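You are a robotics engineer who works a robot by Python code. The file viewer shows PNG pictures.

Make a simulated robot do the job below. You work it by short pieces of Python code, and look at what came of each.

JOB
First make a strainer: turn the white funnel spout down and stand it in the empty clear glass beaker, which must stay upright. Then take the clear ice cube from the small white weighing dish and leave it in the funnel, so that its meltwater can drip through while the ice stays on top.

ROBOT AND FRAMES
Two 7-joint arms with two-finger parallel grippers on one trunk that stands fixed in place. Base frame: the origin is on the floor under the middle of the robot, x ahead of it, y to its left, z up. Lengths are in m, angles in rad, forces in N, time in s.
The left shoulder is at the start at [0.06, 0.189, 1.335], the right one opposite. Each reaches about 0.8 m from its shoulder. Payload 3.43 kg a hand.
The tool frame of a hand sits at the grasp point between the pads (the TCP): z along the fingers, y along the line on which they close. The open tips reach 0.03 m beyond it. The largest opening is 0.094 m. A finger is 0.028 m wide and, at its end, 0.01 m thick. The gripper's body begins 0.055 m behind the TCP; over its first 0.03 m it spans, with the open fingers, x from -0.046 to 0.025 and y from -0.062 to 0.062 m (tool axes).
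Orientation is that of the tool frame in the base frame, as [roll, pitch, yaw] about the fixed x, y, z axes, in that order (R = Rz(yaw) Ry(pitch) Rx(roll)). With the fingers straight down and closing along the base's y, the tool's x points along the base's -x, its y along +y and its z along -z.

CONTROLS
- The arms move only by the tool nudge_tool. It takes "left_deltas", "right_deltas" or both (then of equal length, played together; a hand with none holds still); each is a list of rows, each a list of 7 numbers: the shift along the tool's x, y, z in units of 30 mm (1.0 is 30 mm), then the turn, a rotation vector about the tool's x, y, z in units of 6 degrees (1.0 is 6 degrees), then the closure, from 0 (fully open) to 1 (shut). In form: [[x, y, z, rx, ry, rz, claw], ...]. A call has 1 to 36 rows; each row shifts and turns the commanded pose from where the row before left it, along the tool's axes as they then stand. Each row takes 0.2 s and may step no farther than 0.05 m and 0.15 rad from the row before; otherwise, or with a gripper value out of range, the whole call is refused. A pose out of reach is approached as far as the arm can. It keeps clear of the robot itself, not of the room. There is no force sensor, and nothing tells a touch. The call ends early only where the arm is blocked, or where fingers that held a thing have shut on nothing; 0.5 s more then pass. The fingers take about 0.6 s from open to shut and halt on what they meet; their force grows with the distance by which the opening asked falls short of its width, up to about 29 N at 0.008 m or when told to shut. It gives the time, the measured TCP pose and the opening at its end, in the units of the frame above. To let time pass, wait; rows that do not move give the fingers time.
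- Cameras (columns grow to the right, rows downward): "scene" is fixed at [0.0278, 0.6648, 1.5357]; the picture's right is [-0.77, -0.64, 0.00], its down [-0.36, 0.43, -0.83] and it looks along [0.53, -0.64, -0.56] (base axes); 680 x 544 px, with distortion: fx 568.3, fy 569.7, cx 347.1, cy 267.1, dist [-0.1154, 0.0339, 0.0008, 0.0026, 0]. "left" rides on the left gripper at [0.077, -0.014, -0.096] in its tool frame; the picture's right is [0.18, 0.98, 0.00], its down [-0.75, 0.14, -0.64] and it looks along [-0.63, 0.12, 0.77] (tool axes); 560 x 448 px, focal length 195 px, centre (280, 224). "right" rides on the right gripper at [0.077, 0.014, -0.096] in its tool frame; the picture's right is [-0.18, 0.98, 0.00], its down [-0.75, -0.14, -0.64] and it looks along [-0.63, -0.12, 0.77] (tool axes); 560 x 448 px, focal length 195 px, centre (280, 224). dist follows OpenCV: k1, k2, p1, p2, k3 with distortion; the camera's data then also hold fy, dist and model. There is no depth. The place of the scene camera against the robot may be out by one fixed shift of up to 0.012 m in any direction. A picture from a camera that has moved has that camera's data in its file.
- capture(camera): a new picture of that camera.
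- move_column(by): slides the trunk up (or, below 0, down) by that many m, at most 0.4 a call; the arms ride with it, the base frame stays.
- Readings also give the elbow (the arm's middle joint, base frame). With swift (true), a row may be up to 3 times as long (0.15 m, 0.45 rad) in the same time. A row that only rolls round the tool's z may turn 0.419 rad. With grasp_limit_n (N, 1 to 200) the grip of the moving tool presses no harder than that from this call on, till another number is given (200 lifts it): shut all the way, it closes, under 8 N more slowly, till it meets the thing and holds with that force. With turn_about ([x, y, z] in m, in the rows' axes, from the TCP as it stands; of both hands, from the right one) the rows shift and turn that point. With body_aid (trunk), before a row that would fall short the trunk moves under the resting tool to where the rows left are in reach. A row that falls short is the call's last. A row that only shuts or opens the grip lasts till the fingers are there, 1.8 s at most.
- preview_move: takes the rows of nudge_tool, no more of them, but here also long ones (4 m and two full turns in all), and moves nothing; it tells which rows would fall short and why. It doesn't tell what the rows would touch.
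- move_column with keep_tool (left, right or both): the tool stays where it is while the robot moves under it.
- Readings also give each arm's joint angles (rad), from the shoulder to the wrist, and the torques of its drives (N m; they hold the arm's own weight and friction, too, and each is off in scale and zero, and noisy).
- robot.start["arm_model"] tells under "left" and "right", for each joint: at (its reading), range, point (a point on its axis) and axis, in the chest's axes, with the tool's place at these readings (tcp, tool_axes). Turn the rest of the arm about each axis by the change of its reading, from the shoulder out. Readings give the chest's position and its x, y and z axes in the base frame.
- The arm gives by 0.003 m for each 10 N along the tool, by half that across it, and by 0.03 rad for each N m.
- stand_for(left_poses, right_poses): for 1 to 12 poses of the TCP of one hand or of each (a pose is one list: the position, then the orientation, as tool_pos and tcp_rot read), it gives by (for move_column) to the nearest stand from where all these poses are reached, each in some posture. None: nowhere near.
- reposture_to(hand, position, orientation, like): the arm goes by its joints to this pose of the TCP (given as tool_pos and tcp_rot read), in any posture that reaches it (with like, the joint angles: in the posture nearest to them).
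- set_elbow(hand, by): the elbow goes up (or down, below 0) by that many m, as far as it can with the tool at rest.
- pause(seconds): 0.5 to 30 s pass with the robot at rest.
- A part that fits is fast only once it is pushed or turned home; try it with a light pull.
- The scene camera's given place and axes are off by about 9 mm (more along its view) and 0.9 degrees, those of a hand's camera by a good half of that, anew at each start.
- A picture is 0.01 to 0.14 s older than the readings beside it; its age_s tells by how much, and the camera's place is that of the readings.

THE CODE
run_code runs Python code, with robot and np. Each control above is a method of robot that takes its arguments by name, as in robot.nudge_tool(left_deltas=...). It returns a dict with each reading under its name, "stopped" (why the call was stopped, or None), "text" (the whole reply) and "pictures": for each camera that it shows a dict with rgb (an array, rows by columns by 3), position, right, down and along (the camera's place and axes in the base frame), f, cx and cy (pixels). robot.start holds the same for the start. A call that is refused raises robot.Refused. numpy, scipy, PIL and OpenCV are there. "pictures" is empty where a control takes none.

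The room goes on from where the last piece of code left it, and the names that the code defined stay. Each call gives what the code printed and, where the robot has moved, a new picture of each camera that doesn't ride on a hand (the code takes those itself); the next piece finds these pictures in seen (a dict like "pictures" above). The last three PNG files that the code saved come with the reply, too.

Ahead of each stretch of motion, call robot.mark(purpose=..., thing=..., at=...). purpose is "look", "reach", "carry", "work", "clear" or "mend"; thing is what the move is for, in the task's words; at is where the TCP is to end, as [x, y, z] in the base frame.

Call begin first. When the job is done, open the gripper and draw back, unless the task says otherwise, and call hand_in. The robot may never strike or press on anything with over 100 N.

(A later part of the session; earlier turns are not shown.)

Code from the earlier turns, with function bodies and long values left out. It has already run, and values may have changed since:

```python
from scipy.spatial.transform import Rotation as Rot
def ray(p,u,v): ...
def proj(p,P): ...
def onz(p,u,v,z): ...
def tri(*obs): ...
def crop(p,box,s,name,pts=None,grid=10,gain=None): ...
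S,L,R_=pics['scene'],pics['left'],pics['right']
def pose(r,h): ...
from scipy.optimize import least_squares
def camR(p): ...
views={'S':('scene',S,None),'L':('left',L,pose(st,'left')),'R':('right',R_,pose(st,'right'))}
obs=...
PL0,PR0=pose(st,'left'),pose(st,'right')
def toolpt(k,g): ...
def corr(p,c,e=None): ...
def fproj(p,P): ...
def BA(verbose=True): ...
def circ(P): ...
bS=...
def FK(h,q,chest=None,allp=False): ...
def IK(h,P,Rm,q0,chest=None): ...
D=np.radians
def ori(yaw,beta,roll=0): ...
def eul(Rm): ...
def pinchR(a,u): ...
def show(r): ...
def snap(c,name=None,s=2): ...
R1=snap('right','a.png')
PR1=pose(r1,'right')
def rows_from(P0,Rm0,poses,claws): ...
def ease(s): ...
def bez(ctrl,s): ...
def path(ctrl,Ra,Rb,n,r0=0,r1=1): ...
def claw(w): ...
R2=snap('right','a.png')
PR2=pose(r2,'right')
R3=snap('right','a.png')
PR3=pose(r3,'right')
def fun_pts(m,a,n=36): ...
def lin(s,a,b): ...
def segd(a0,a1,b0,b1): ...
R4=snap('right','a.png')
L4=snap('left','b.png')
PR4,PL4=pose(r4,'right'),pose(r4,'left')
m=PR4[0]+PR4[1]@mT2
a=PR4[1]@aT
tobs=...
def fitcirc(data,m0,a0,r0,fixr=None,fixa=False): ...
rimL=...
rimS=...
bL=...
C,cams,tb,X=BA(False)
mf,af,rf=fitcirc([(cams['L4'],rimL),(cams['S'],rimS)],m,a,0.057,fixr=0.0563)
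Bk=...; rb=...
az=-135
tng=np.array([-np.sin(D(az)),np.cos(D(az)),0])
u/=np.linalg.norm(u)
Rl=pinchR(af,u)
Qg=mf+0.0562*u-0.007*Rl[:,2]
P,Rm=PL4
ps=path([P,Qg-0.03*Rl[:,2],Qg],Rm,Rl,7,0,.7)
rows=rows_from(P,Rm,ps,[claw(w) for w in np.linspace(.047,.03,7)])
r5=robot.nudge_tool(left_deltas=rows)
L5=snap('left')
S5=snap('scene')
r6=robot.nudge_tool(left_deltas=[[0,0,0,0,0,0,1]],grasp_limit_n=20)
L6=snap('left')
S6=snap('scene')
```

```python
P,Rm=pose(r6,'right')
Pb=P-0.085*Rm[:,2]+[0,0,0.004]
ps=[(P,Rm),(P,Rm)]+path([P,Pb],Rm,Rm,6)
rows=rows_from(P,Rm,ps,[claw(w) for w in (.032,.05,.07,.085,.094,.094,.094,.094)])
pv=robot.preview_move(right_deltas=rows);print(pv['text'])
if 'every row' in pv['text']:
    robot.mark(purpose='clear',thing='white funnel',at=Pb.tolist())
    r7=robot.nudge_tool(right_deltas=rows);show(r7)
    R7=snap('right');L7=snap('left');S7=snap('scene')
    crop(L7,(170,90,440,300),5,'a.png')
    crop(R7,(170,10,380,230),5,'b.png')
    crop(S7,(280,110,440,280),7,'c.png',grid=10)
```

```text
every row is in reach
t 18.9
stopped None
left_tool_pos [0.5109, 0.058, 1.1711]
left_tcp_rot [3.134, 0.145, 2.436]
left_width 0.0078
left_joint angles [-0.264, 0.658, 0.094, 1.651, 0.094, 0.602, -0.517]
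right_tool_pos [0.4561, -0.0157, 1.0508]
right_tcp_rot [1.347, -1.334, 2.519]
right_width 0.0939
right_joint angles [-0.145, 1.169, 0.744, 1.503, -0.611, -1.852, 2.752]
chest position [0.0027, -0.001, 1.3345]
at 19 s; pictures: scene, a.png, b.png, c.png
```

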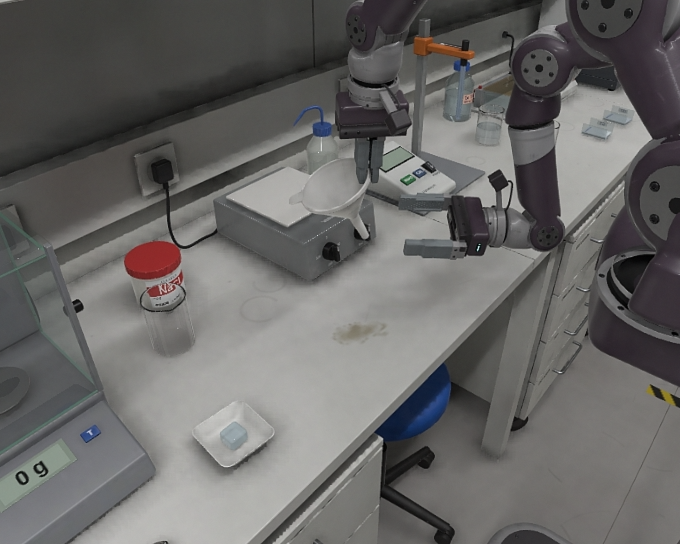

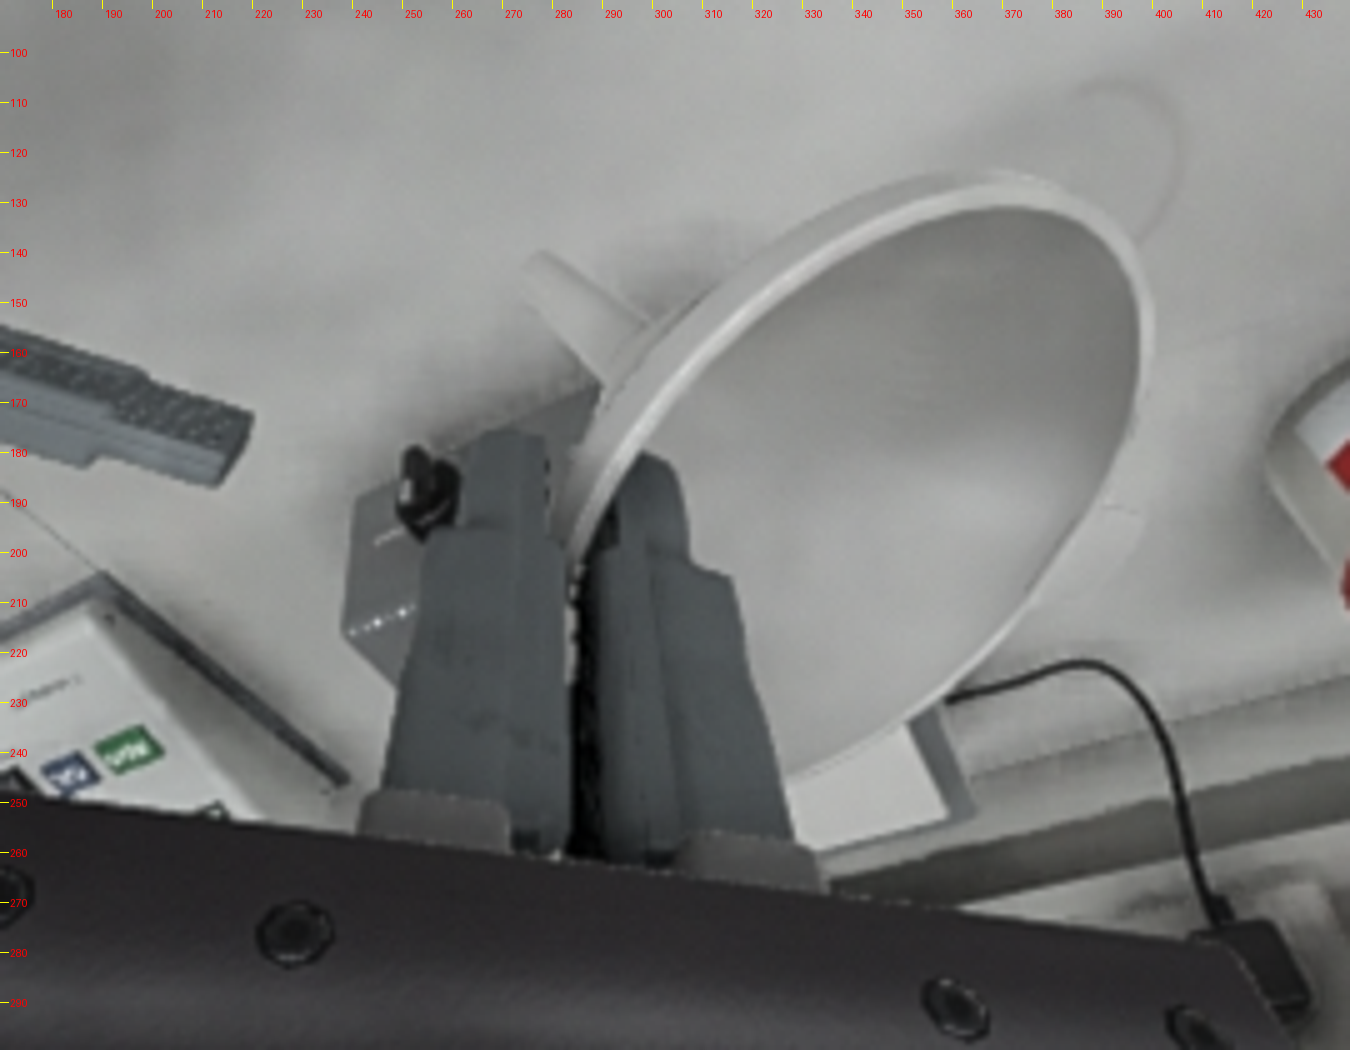

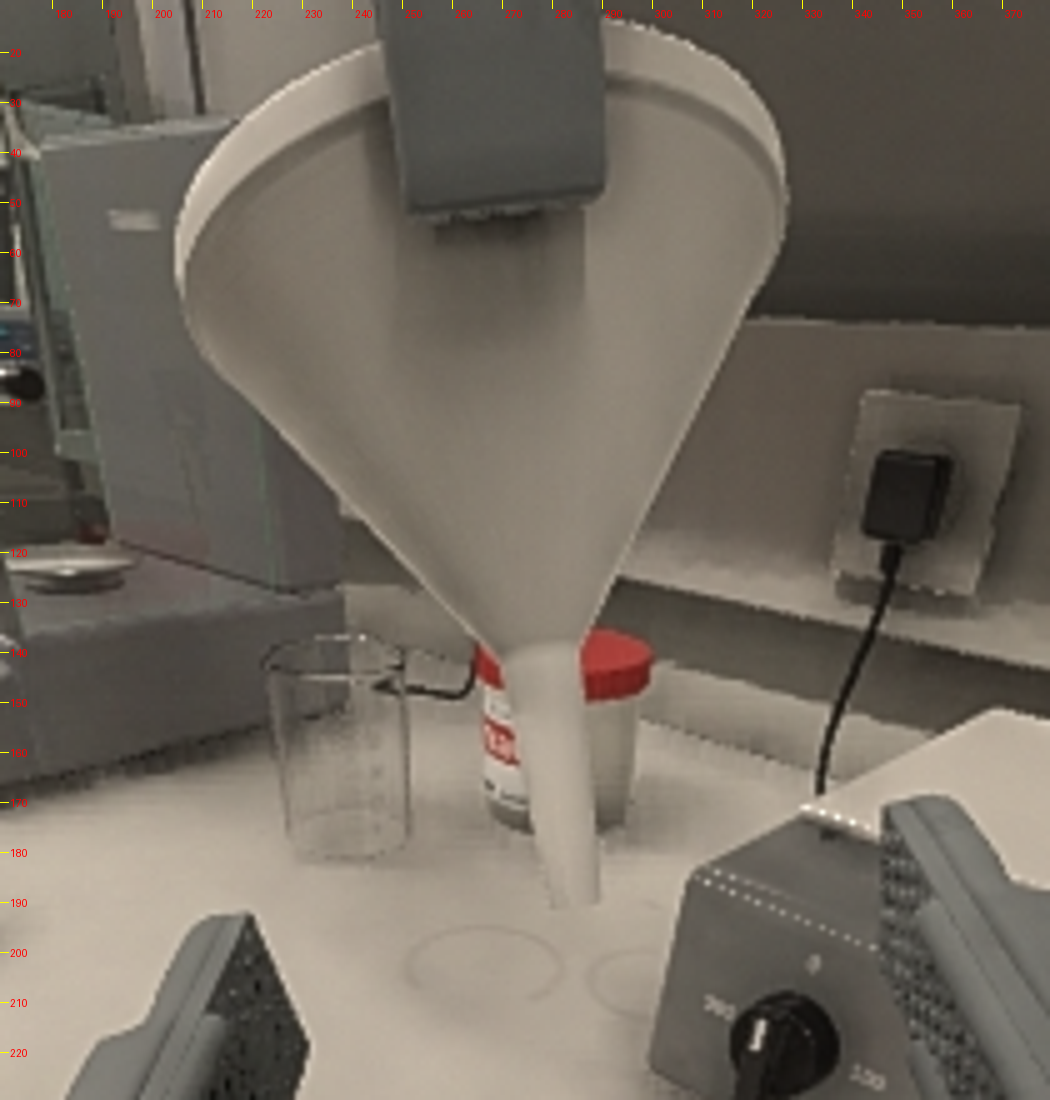

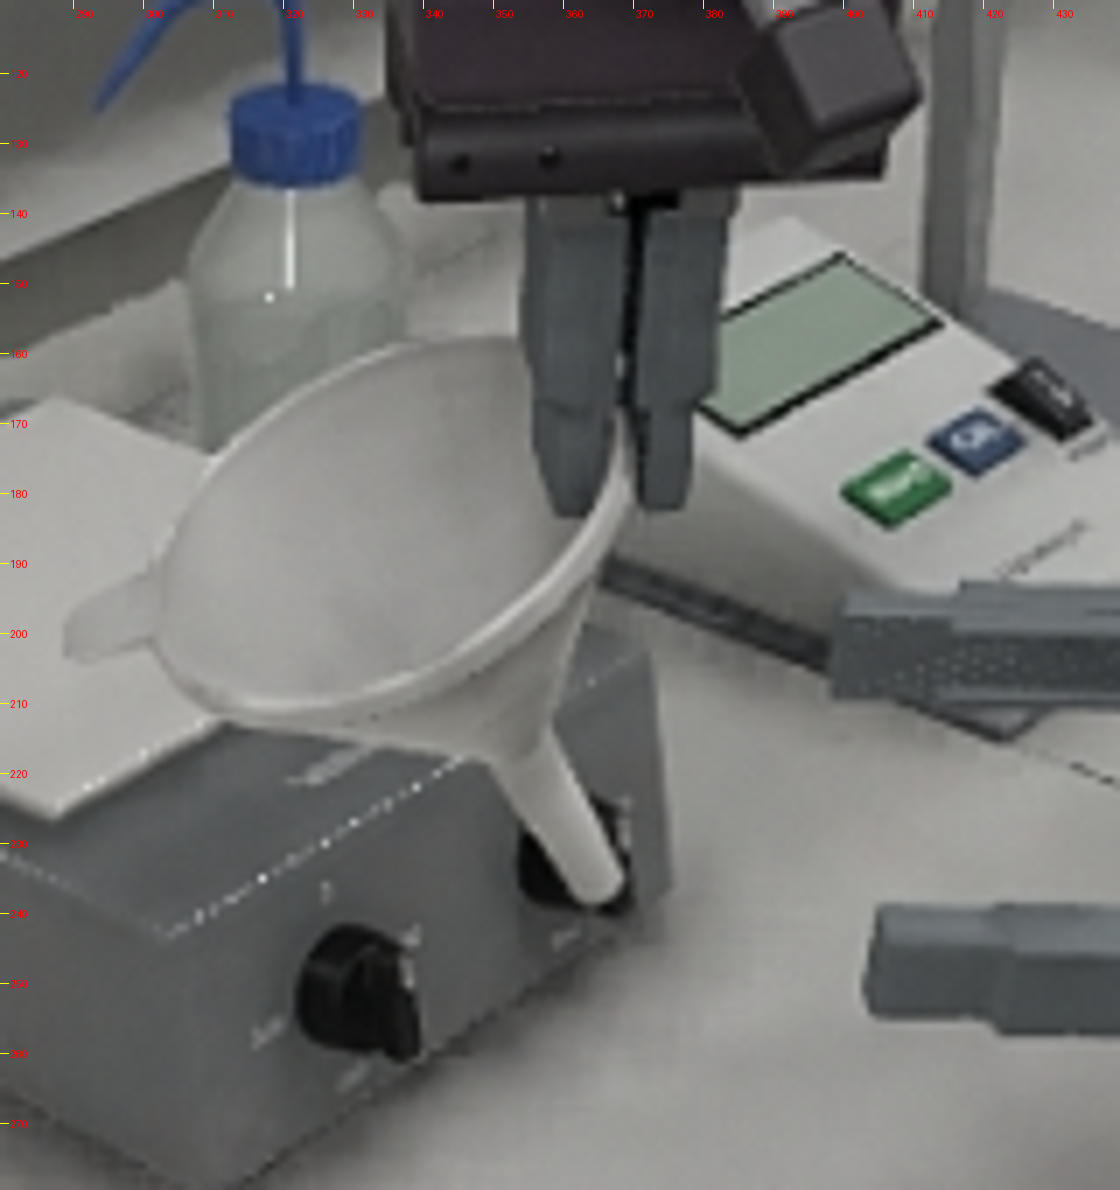

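```python
PL7,PR7=pose(r7,'left'),pose(r7,'right')
views['L7']=('left',L7,PL7);views['R7']=('right',R7,PR7)
for n,uv in dict(so1=(342,88),so2=(373.5,90.7),wp=(328.5,171.3),hp_t=(307.5,184),hp_b=(299.5,222),T_ring=(266.5,202.5)).items(): obs[n]['R7']=uv
obs['mat2']['L7']=(190.3,204);obs['sg']['L7']=(195.3,239.5);obs['sb']['L7']=(183.5,244);obs['wp']['L7']=(327,190)
del obs['wp']['L7']
obs['tip7']=dict(S=(365.3,235.8),L7=(276.5,143.3),R7=(284.5,189.3))
obs['neck7']=dict(S=(354,215.5),R7=(278,139.3))
tobs+=[('S',PL7,'s3',(345,132.8)),('S',PL7,'s2',(358,132))]
for v,PP,src in (('L7',PL7,'L'),('R7',PR7,'R')):
    tobs+=[(v,PP,k,uv) for vv,_,k,uv in list(tobs)[:8] if vv==src]
C,cams,tb,X=BA()
rimL=[(285,196),(295,177),(310,157),(330,139),(350,128.3),(368,125),(384,128.5),(396,140),(400,155),(398,171),(391,190),(378,210),(360,228),(340,240)]
rimS=[(301.3,192),(305,181),(315,170),(330,161),(345,157.5),(366,175),(359,188),(346,200),(332,207.5),(318,210.7),(307,207)]
rimR=[(205,54),(211,41),(225,28.5),(243,19),(295,13.3),(310,18.3),(321,28),(326,40)]
mf7,af7,rf=fitcirc([(cams['L7'],rimL),(cams['S'],rimS),(cams['R7'],rimR)],mf,af,0.0563);print(mf7,af7,rf)
d=mf7-X['tip7'];print(X['tip7'],np.linalg.norm(d),d/np.linalg.norm(d),np.linalg.norm(mf7-X['neck7']))
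Bk,_,rb=fitcirc([(cams['L4'],bL),(cams['S'],bS),(cams['R7'],[(222,142),(228,137.7),(240,136.7),(250,140.5),(236,144.6)])],np.array([0.692,0.332,0.992]),np.array([0,0,1.]),0.035,fixa=True);print(Bk,rb)
a7=af7+d/np.linalg.norm(d);a7/=np.linalg.norm(a7)
P,Rm=PL7;aL=Rm.T@a7;mL=Rm.T@(mf7-P);print(aL,mL)
Rup=Rot.align_vectors([[0,0,1]],[a7])[0].as_matrix()@Rm
print(Rup)
for dy in (0,-8):
  Rf=Rot.from_euler('z',D(dy)).as_matrix()@Rup
  for zz in(1.034,1.10,1.15):
    Q=np.r_[Bk[:2],zz]-Rf@mL;print(dy,Q,IK('left',Q,Rf,r7['left_joint angles']),'cam',Q+Rf@[.107,-.014,-.1])
```

```text
wp R7 [2.  0.3]
s3 R [-1.2 -0. ]
f+- L [ 1.1 -0.5]
o++ L [-1.3 -0.8]
o-+ L [-1.4 -0.9]
s0 L4 [-0.8  1.3]
s1 L4 [-0.8  0.9]
s0 S [-1.4  0.3]
s2 S [-1.2  0.6]
s2 R7 [-0.4 -1.2]
s3 R7 [-0.2 -1.4]
cost 43.44241517989569 C {'scene': array([-0.0058,  0.0015,  0.0072, -0.0248, -0.0096, -0.0044]), 'left': array([-0.0014,  0.0025, -0.0022,  0.0012, -0.0051, -0.0049]), 'right': array([-0.0029, -0.0002, -0.0061, -0.0039,  0.0014,  0.0007])} g [ 0.0245 -0.0648  0.0385  0.0211  0.0134  0.0291] t [ 0.9009  0.3411  0.0012 -0.2665  0.0015] sd table 0.001
rms 0.9
[0.5471 0.0924 1.138 ] [0.1547 0.4156 0.8963] 0.05587520279793093
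[0.5241 0.0398 1.0281] 0.1239889433958827 [0.1853 0.4249 0.8861] 0.07301488402914343
rms 0.47
[0.6871 0.3323 0.9949] 0.03468027575689151
[ 0.0129  0.4371 -0.8993] [-0.0003  0.0494  0.0339]
[[-0.7414  0.6077  0.2847]
 [ 0.6709  0.6631  0.3319]
 [ 0.0129  0.4371 -0.8993]]
0 [0.6471 0.2885 1.0429] (array([ 0.0593,  1.25  ,  0.0572,  1.0419, -0.6344,  0.5598, -0.2933]), np.float64(0.000187523645172349)) cam [0.5308 0.3178 1.1281]
0 [0.6471 0.2885 1.1089] (array([ 0.0593,  1.1079,  0.0283,  1.1339, -0.5679,  0.625 , -0.3733]), np.float64(0.00014792383874545476)) cam [0.5308 0.3178 1.1941]
0 [0.6471 0.2885 1.1589] (array([ 0.0592,  1.0243, -0.0058,  1.1666, -0.5118,  0.698 , -0.4444]), np.float64(0.00013579437384830887)) cam [0.5308 0.3178 1.2441]
-8 [0.6414 0.2945 1.0429] (array([ 0.0895,  1.1845,  0.1085,  1.113 , -0.6469,  0.4439, -0.4188]), np.float64(0.0002024244265279692)) cam [0.5303 0.3397 1.1281]
-8 [0.6414 0.2945 1.1089] (array([ 0.0895,  1.0497,  0.062 ,  1.2117, -0.5566,  0.5121, -0.5204]), np.float64(0.0001306320668416635)) cam [0.5303 0.3397 1.1941]
-8 [0.6414 0.2945 1.1589] (array([ 0.0894,  0.9674,  0.021 ,  1.248 , -0.4858,  0.5877, -0.6033]), np.float64(9.99905823553892e-05)) cam [0.5303 0.3397 1.2441]
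at 19 s; pictures: none, as the robot has not moved
```

```python
Rf=Rup
Q=np.r_[Bk[:2],1.137]-Rf@mL
P,Rm=PL7
ps=path([P,(P+Q)/2+[0,0,0.02],Q+[0,0,0.03],Q],Rm,Rf,14,0,.85)
rows=rows_from(P,Rm,ps,[1]*14)
print([round((q+r@(mL-0.124*aL))[2],3) for q,r in ps])
pv=robot.preview_move(left_deltas=rows);print(pv['text'])
if 'every row' in pv['text']:
    robot.mark(purpose='carry',thing='white funnel',at=(np.r_[Bk[:2],1.036]-Rf@mL).tolist())
    r8=robot.nudge_tool(left_deltas=rows);show(r8)
    R8=snap('right');L8=snap('left');S8=snap('scene')
    crop(L8,(170,60,440,270),5,'a.png')
    crop(R8,(170,30,310,200),7,'b.png')
    crop(S8,(70,150,250,370),5,'c.png',grid=10)
```

```text
[np.float64(1.028), np.float64(1.029), np.float64(1.03), np.float64(1.031), np.float64(1.031), np.float64(1.032), np.float64(1.032), np.float64(1.031), np.float64(1.029), np.float64(1.027), np.float64(1.024), np.float64(1.02), np.float64(1.016), np.float64(1.013)]
every row is in reach
t 22.1
stopped None
left_tool_pos [0.6473, 0.2876, 1.145]
left_tcp_rot [2.691, -0.007, 2.399]
left_width 0.0078
left_joint angles [0.059, 1.012, 0.033, 1.176, -0.529, 0.658, -0.424]
right_tool_pos [0.4571, -0.0157, 1.0503]
right_tcp_rot [1.343, -1.333, 2.521]
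right_width 0.0939
right_joint angles [-0.147, 1.169, 0.744, 1.501, -0.613, -1.852, 2.752]
chest position [0.0022, -0.0001, 1.3332]
at 22 s; pictures: scene, a.png, b.png, c.png
```

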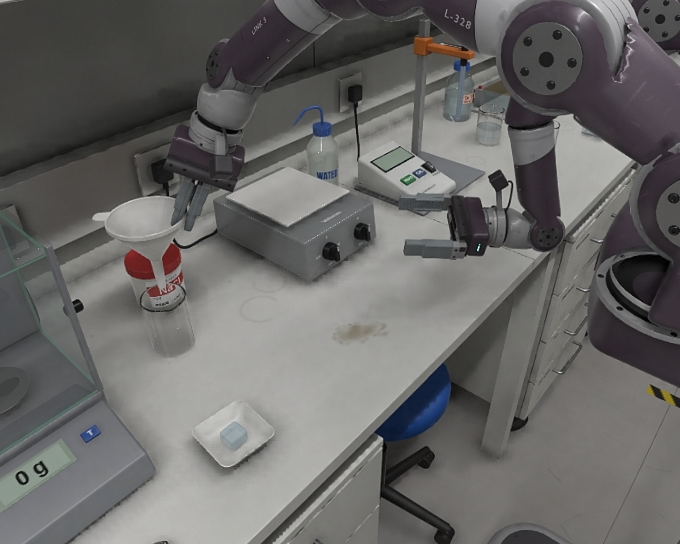

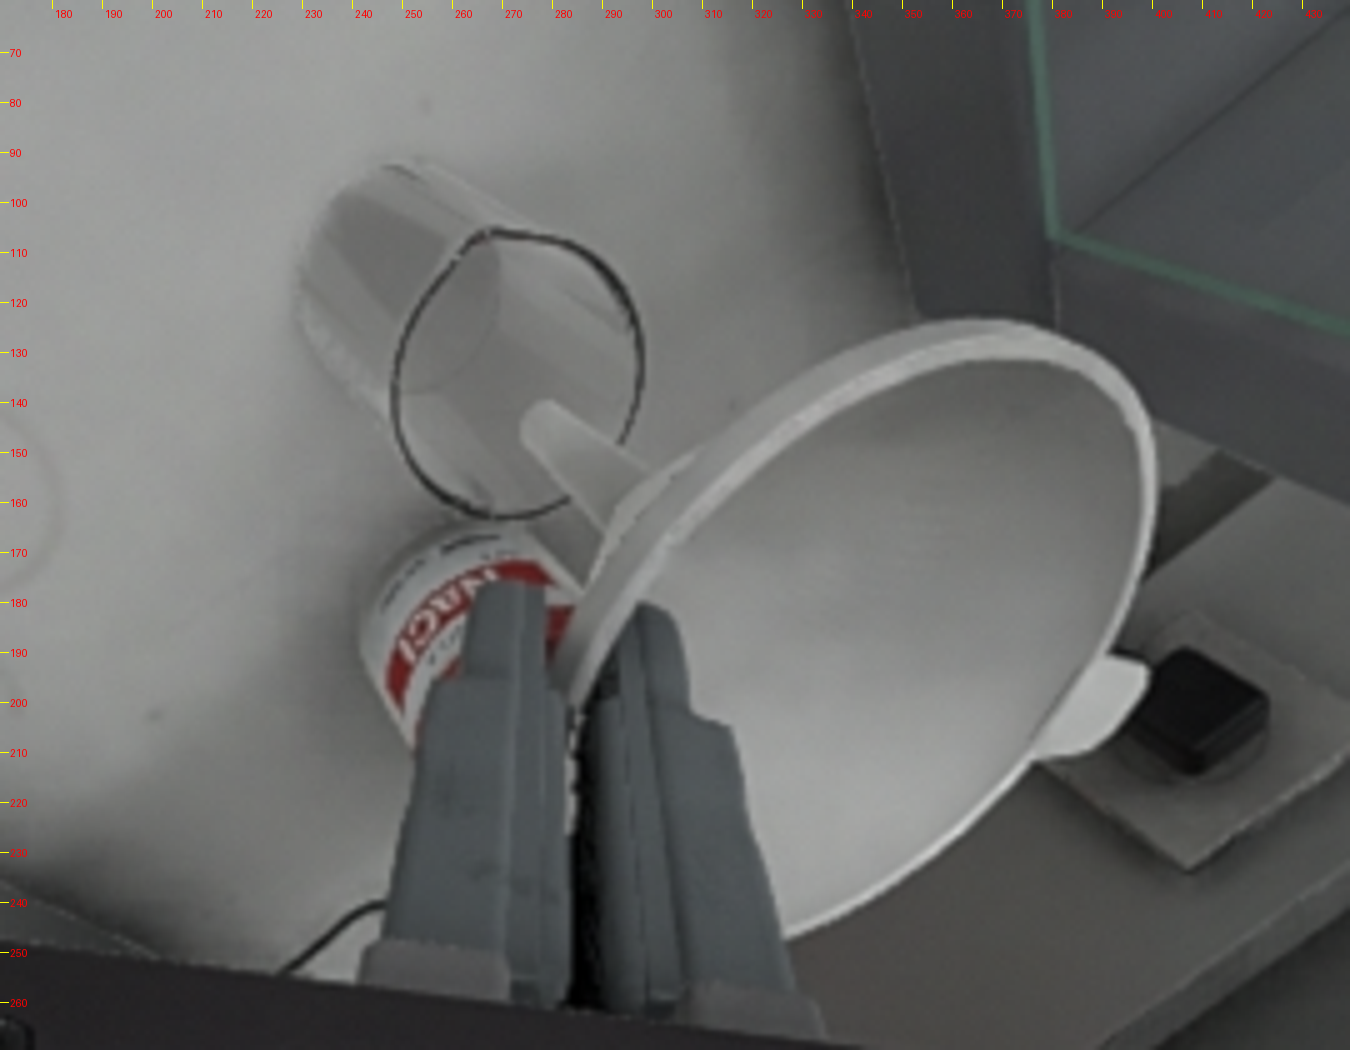

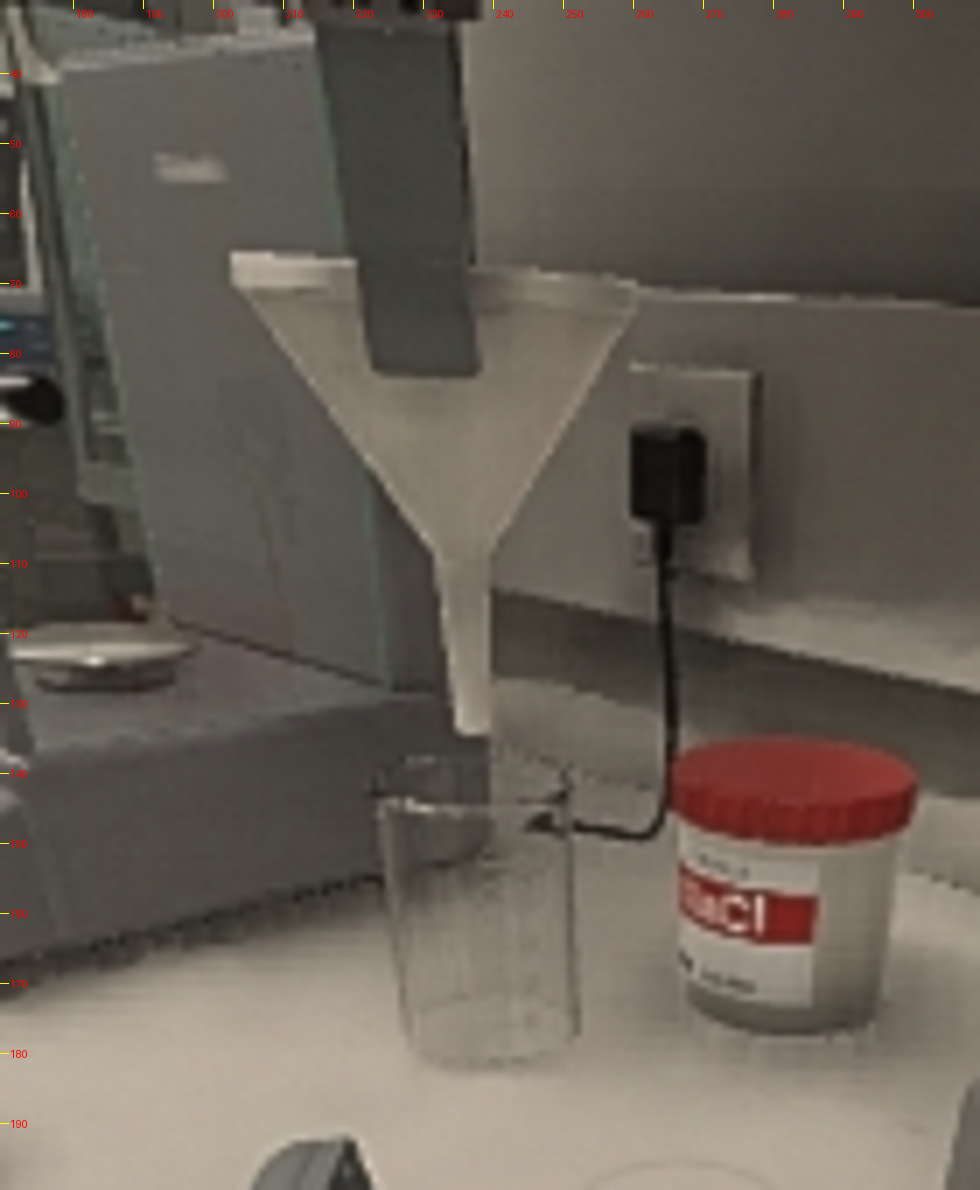

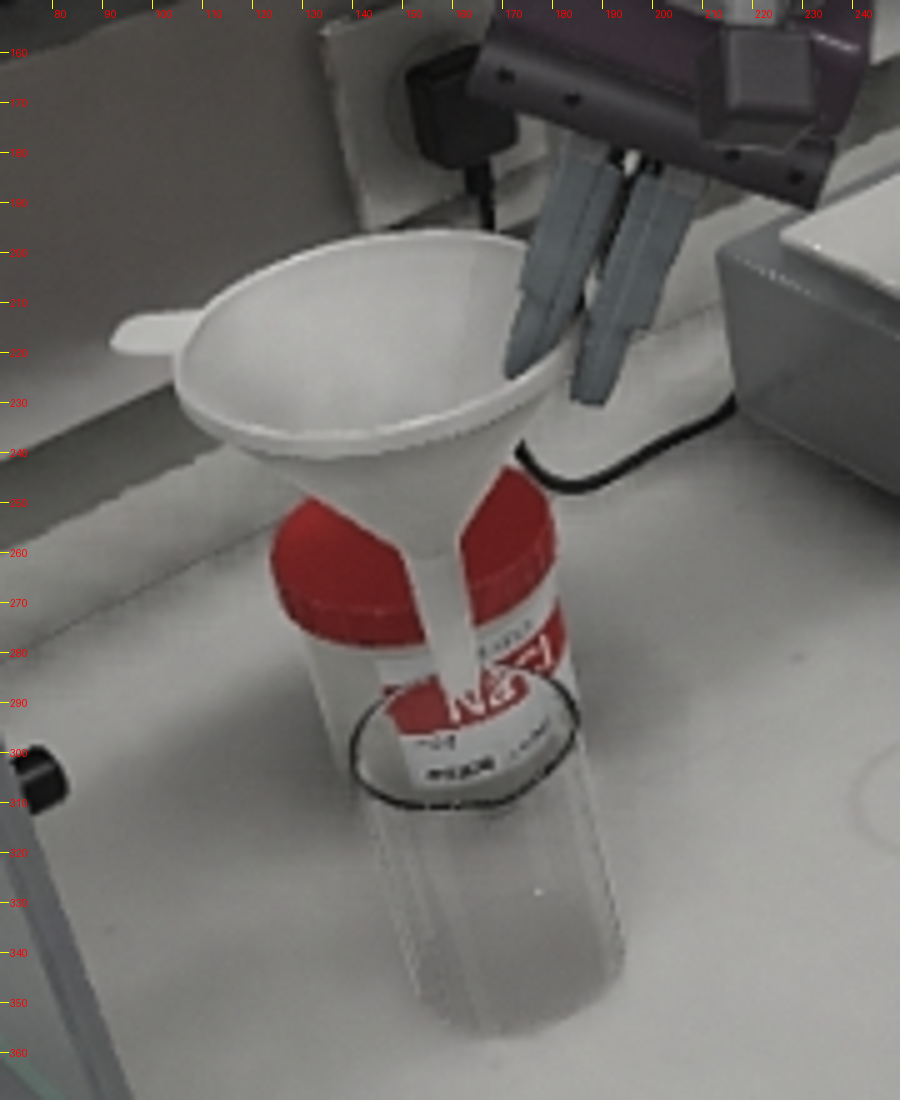

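```python
PL8=pose(r8,'left')
cS=cams['S'];cR=corr(R8,C['right']);cL=corr(L8,C['left'])
tip=tri((cS,161,285.7),(cR,237,133.7),(cL,277.5,144));neck=tri((cS,155.5,258),(cR,235.5,109))
rimS=[(104.5,222),(108,212),(120,203),(135,197.5),(155,195.3),(172,197.5),(176,222),(160,232),(140,237),(120,235.3),(108,229)]
m8,a8,r8_=fitcirc([(cS,rimS),(cL,[(295,177),(310,157),(330,139),(350,128.3),(368,125.5),(384,128.5),(396,139),(401,155),(399,171),(391,190),(376,212),(360,228),(340,241.5)])],np.r_[Bk[:2],1.137],np.array([0,0,1.]),.056)
print(tip,neck,m8,a8,r8_,tri((cS,145,216),(cR,231.3,68)))
bL8=[(248.3,139),(250,127),(255,117),(285,109),(293,116),(298,131),(295,145),(280,161),(270,163),(258,158.5),(251,150)]
bR8=[(222.5,143),(229,138.3),(240,137.7),(250.5,141.5),(236,145.2)]
for dat in ([(cS,bS),(cL,bL8),(cR,bR8)],[(cS,bS),(cR,bR8)]):
    print(fitcirc(dat,Bk,np.array([0,0,1.]),.035,fixa=True))
print(circ([onz(cL,*uv,.995) for uv in bL8]),onz(cL,277.5,144,1.013))
print('model',PL8[0]+PL8[1]@mL,PL8[1]@aL)
```

```text
rms 0.74
(array([0.6886, 0.3303, 1.0105]), [0.0024894841554543015, 0.002050931184866772, 0.0006734772156399633]) (array([0.6885, 0.3286, 1.062 ]), [0.0014394601625900146, 0.0014394601625895586]) [0.6847 0.331  1.1388] [-0.0297  0.0128  0.9995] 0.054873621394980907 (array([0.6874, 0.3305, 1.1344]), [0.0015538850958499778, 0.001553885095849995])
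rms 0.87
(array([0.6878, 0.3334, 0.9943]), array([-0.,  0.,  1.]), np.float64(0.03470110789120406))
rms 0.7
(array([0.6901, 0.3311, 0.9927]), array([-0.,  0.,  1.]), np.float64(0.035447991128919505))
(array([0.6872, 0.3341]), np.float64(0.0343), array([-0.0001,  0.0003,  0.0009, -0.0005, -0.0006,  0.0002,  0.0003,
        0.0006,  0.    , -0.0008, -0.0004])) [0.6865 0.3304 1.013 ]
model [0.6876 0.3311 1.136 ] [-0.0031  0.0053  1.    ]
at 22 s; pictures: none, as the robot has not moved
```

```python
P,Rm=PL8
Q=P+[0.0003,0.0022,-0.099]
ps=path([P,Q+[0,0,0.035],Q],Rm,Rm,11)
rows=rows_from(P,Rm,ps,[1]*11)
robot.mark(purpose='carry',thing='white funnel',at=Q.tolist())
r9=robot.nudge_tool(left_deltas=rows);show(r9);print(Q,r8['left_joint torques'],r9['left_joint torques'])
R9=snap('right');L9=snap('left');S9=snap('scene')
crop(L9,(170,60,440,270),5,'a.png')
crop(R9,(190,90,290,195),10,'b.png')
crop(S9,(90,220,230,370),7,'c.png',grid=10)
```

```text
t 24.6
stopped None
left_tool_pos [0.6469, 0.2901, 1.0463]
left_tcp_rot [2.692, -0.007, 2.398]
left_width 0.0078
left_joint angles [0.065, 1.206, 0.093, 1.058, -0.635, 0.543, -0.298]
right_tool_pos [0.4571, -0.0157, 1.0503]
right_tcp_rot [1.343, -1.333, 2.521]
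right_width 0.0939
right_joint angles [-0.147, 1.169, 0.744, 1.503, -0.613, -1.852, 2.752]
chest position [0.0023, -0.0001, 1.3332]
[0.6476 0.2898 1.046 ] [-0.31, -20.01, -9.67, -5.18, -0.38, -0.15, 0.14] [-0.26, -20.98, -9.41, -4.65, -0.38, -0.14, 0.1]
at 25 s; pictures: scene, a.png, b.png, c.png
```

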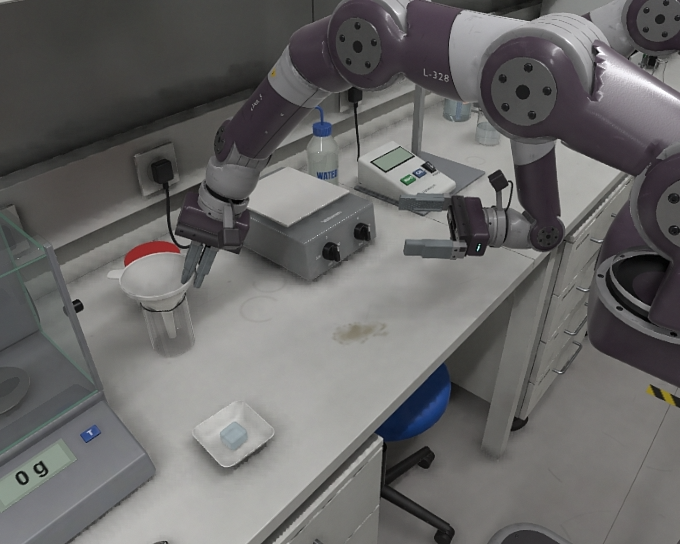

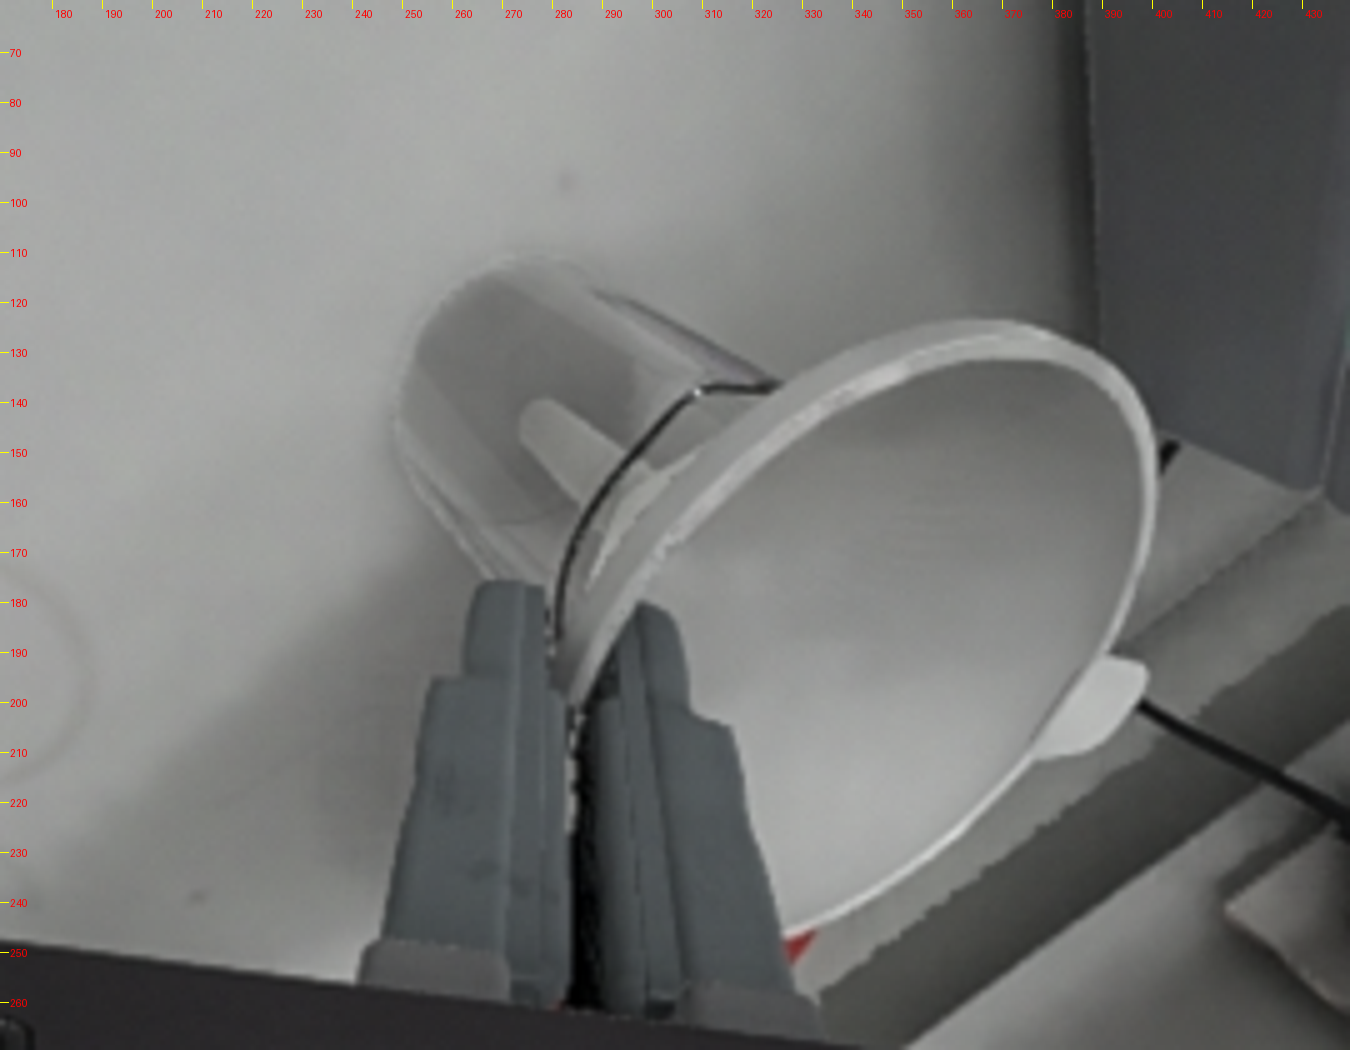

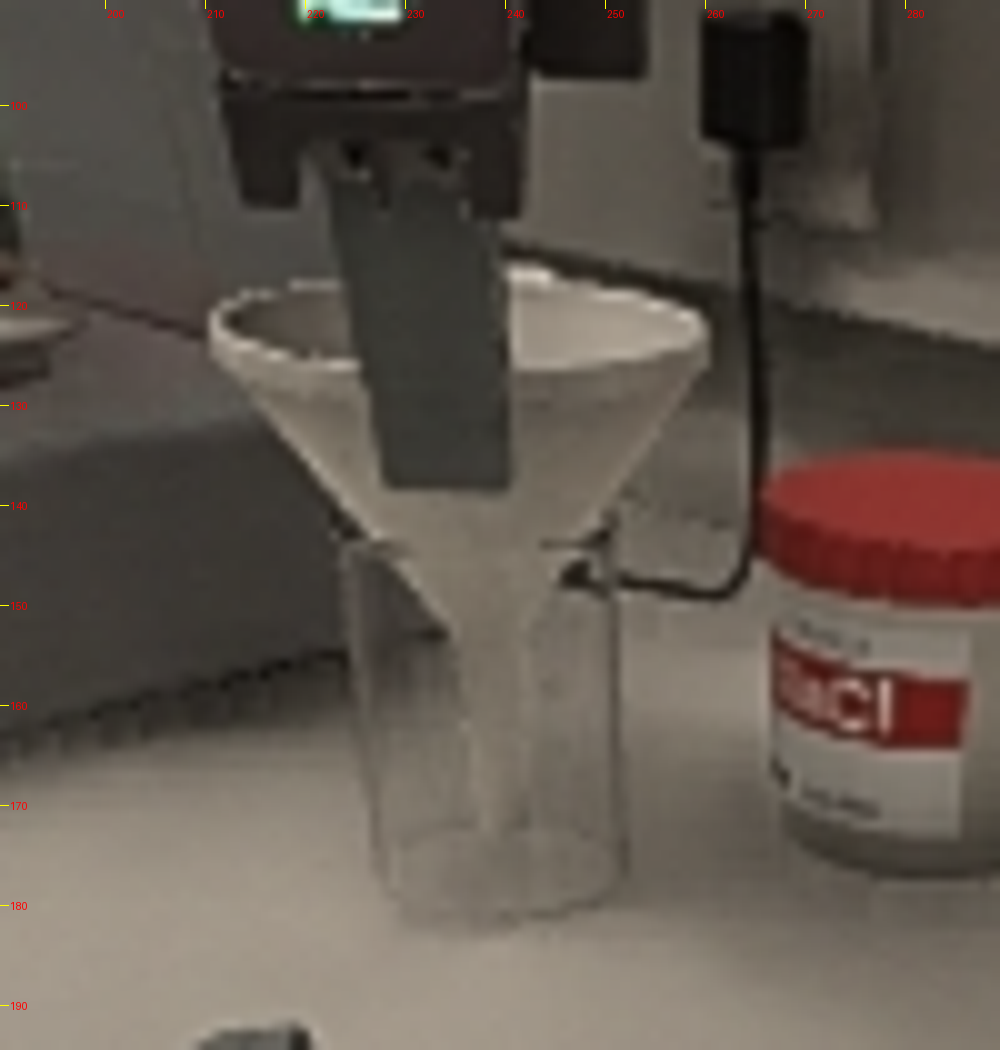

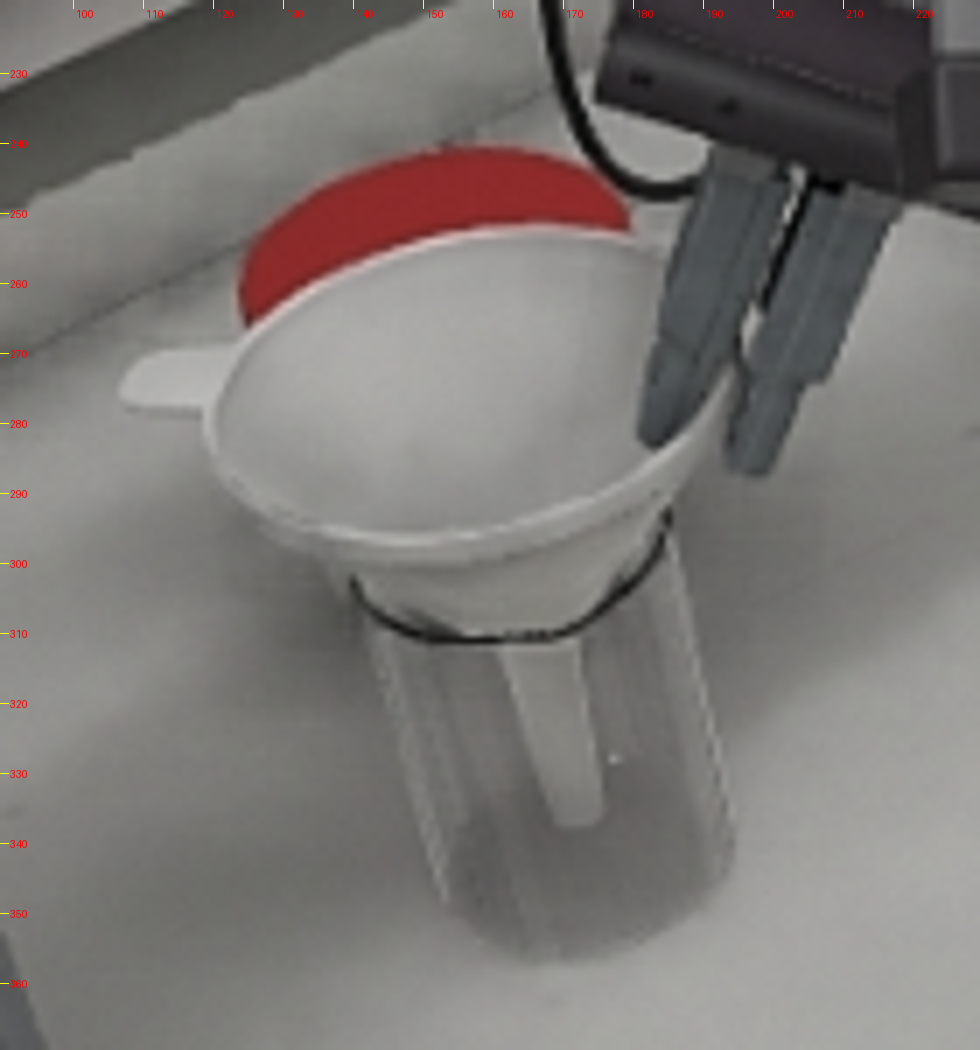

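```python
P,Rm=pose(r9,'left')
Q=P+[0,0,-0.003];Qb=Q-0.05*Rm[:,2]+[0,0,0.005]
ps=[((P+Q)/2,Rm),(Q,Rm),(Q,Rm),(Q,Rm)]+path([Q,Qb],Rm,Rm,5)
rows=rows_from(P,Rm,ps,[1,1,claw(.016),claw(.028)]+[claw(.03)]*5)
robot.mark(purpose='clear',thing='white funnel',at=Qb.tolist())
r10=robot.nudge_tool(left_deltas=rows);show(r10)
R10=snap('right');L10=snap('left','a.png');S10=snap('scene')
crop(R10,(90,90,290,225),6,'b.png')
crop(S10,(90,220,290,480),5,'c.png',grid=10)
```

```text
t 26.9
stopped None
left_tool_pos [0.6319, 0.2729, 1.0944]
left_tcp_rot [2.691, -0.005, 2.399]
left_width 0.031
left_joint angles [0.033, 1.033, 0.126, 1.201, -0.646, 0.553, -0.26]
right_tool_pos [0.457, -0.0158, 1.0503]
right_tcp_rot [1.344, -1.334, 2.523]
right_width 0.0939
right_joint angles [-0.147, 1.169, 0.744, 1.501, -0.613, -1.852, 2.752]
chest position [0.002, -0.0003, 1.3332]
at 27 s; pictures: scene, a.png, b.png, c.png
```

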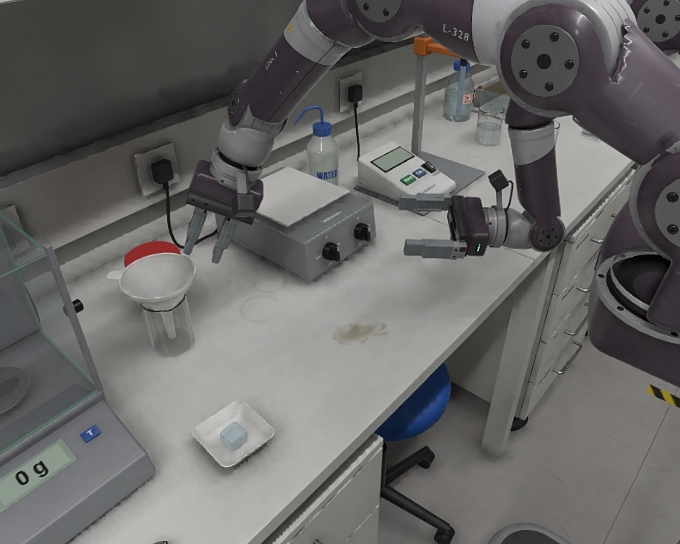

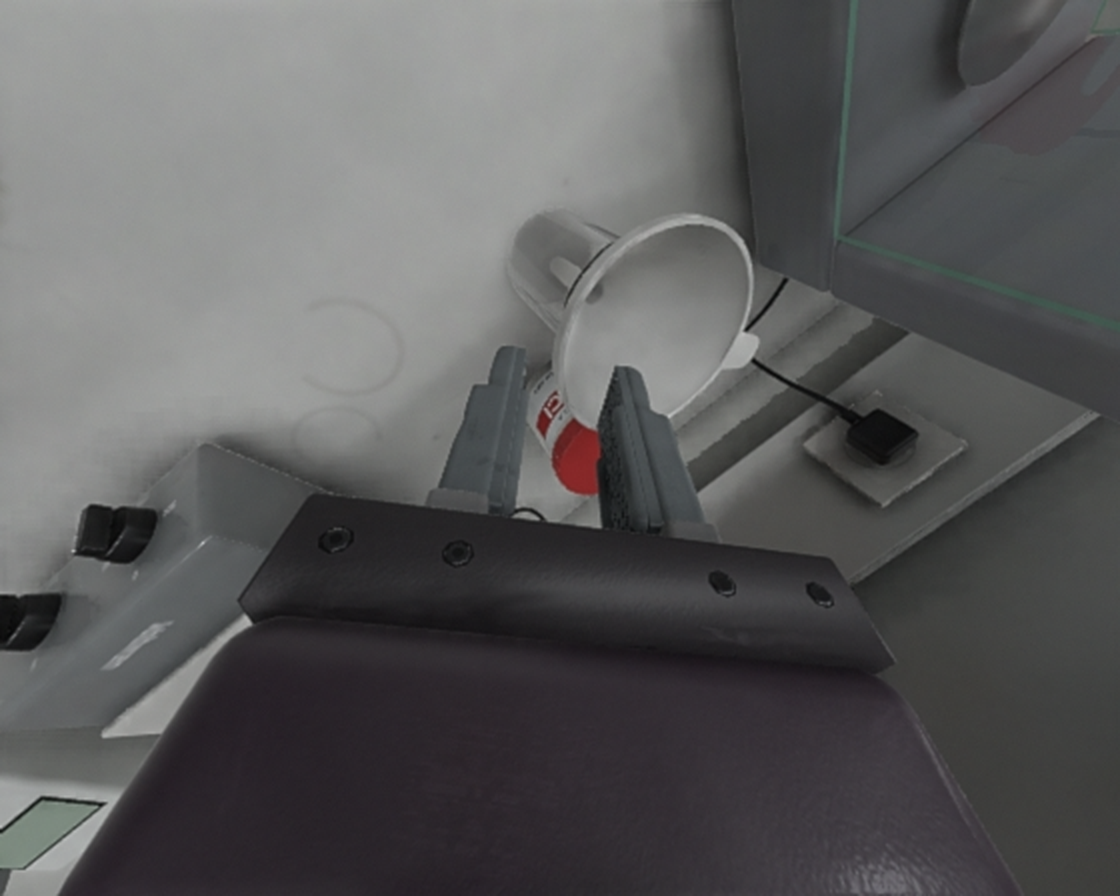

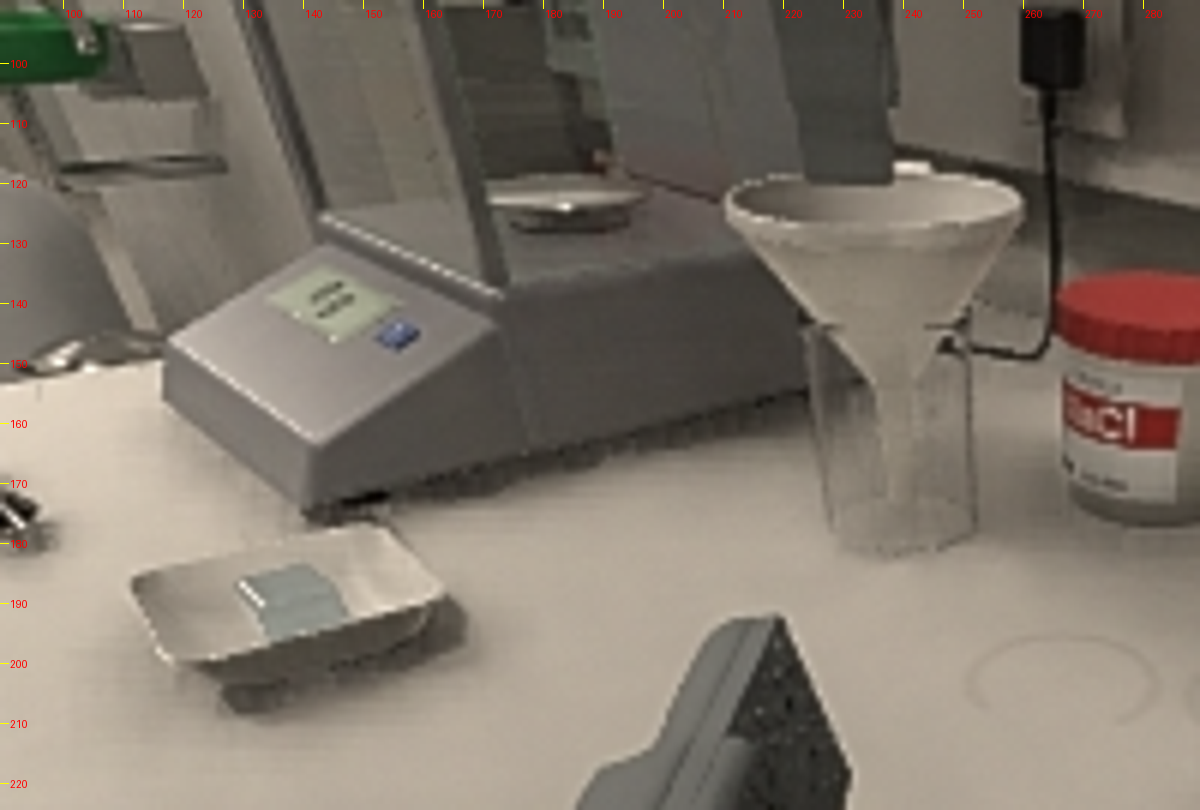

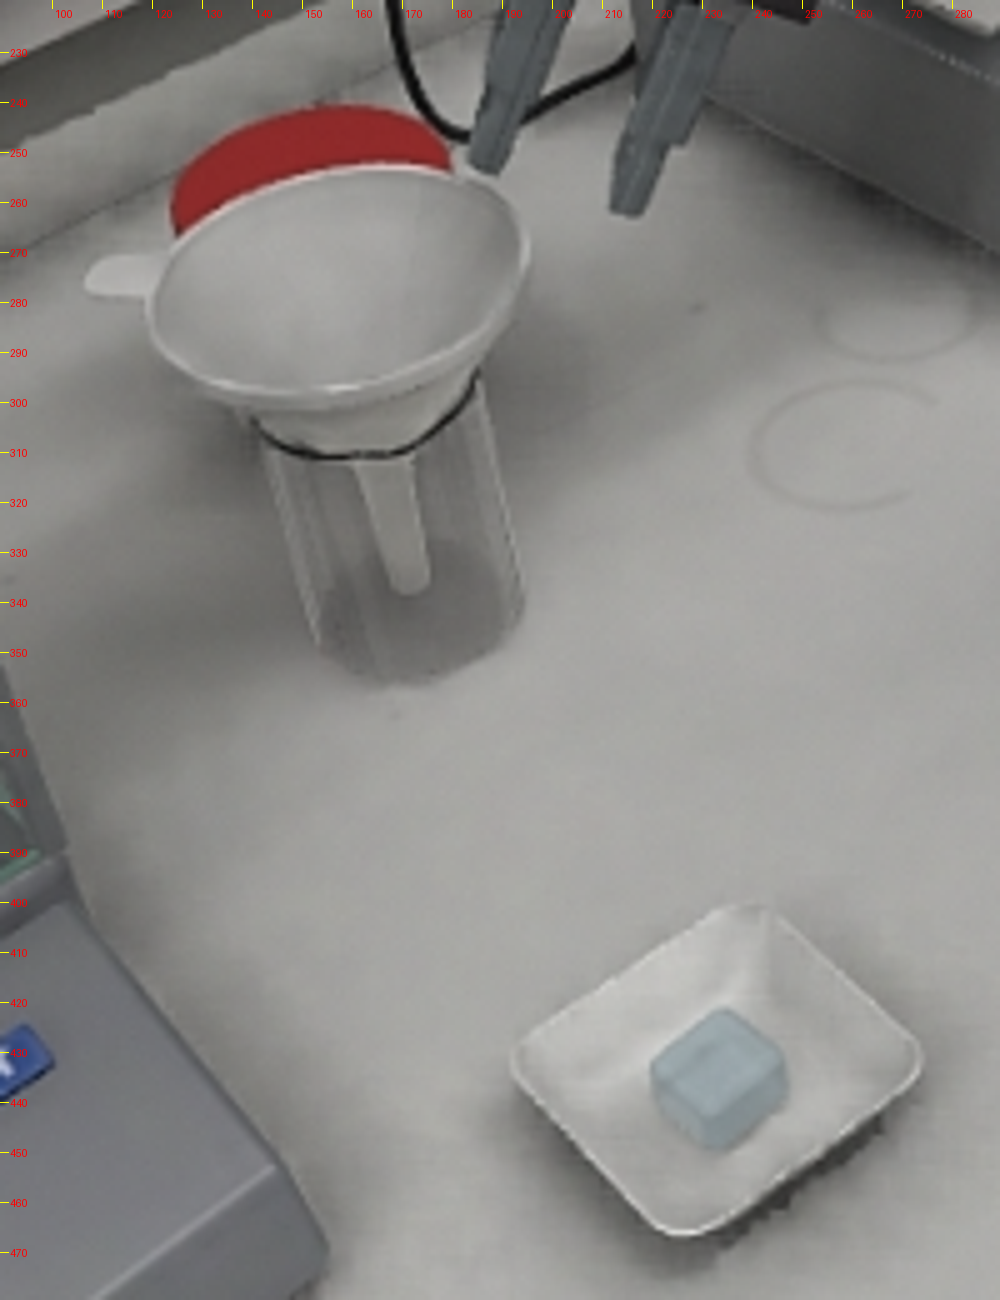

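```python
cS=cams['S'];cR=corr(R10,C['right'])
print(X['ice'],tri((cS,233.5,431.5),(cR,137,187)))
print('ice top',[onz(cS,*uv,.925).round(4) for uv in [(219.5,433),(234,421),(246.5,431),(232,443)]])
print('dish',tri((cS,274,431),(cR,120,200.5)),tri((cS,238,400),(cR,163.5,188)),tri((cS,225,466.5),(cR,111.5,186.5)))
P,Rm=pose(r10,'left')
Ri=ori(0,0);Q=np.array([0.4605,0.398,0.982])
ps=path([P,[0.53,0.33,1.10],Q+[0,0,0.06],Q],Rm,Ri,13,0,.85)
rows=rows_from(P,Rm,ps,[claw(w) for w in np.linspace(.032,.042,13)])
pv=robot.preview_move(left_deltas=rows);print(pv['text'])
if 'every row' in pv['text']:
    robot.mark(purpose='reach',thing='clear ice cube',at=[0.4605,0.398,0.94])
    r11=robot.nudge_tool(left_deltas=rows);show(r11)
    R11=snap('right');L11=snap('left');S11=snap('scene')
    crop(L11,(190,90,370,250),7,'a.png')
    crop(R11,(70,130,190,225),9,'b.png')
    crop(S11,(160,350,290,480),8,'c.png',grid=10)
```

```text
[0.4615 0.3976 0.9135] (array([0.4612, 0.396 , 0.92  ]), [0.00026305753046472594, 0.00026305753046475163])
ice top [array([0.4702, 0.4121, 0.925 ]), array([0.4708, 0.3861, 0.925 ]), array([0.4456, 0.3863, 0.925 ]), array([0.4454, 0.4118, 0.925 ])]
dish (array([0.42  , 0.3598, 0.9194]), [0.001237663771847659, 0.001237663771847887]) (array([0.4988, 0.3552, 0.9196]), [2.8527170323339566e-05, 2.8527170323314588e-05]) (array([0.4267, 0.4391, 0.9185]), [0.0019162043498017764, 0.0019162043498017623])
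every row is in reach
t 30.6
stopped None
left_tool_pos [0.4617, 0.3978, 0.981]
left_tcp_rot [3.136, -0.002, -3.137]
left_width 0.0428
left_joint angles [0.476, 1.068, 0.244, 1.382, -0.014, 0.442, -0.459]
right_tool_pos [0.4552, -0.0154, 1.0498]
right_tcp_rot [1.345, -1.33, 2.522]
right_width 0.0939
right_joint angles [-0.147, 1.169, 0.744, 1.501, -0.613, -1.852, 2.752]
chest position [0.0022, 0.0011, 1.3349]
at 31 s; pictures: scene, a.png, b.png, c.png
```

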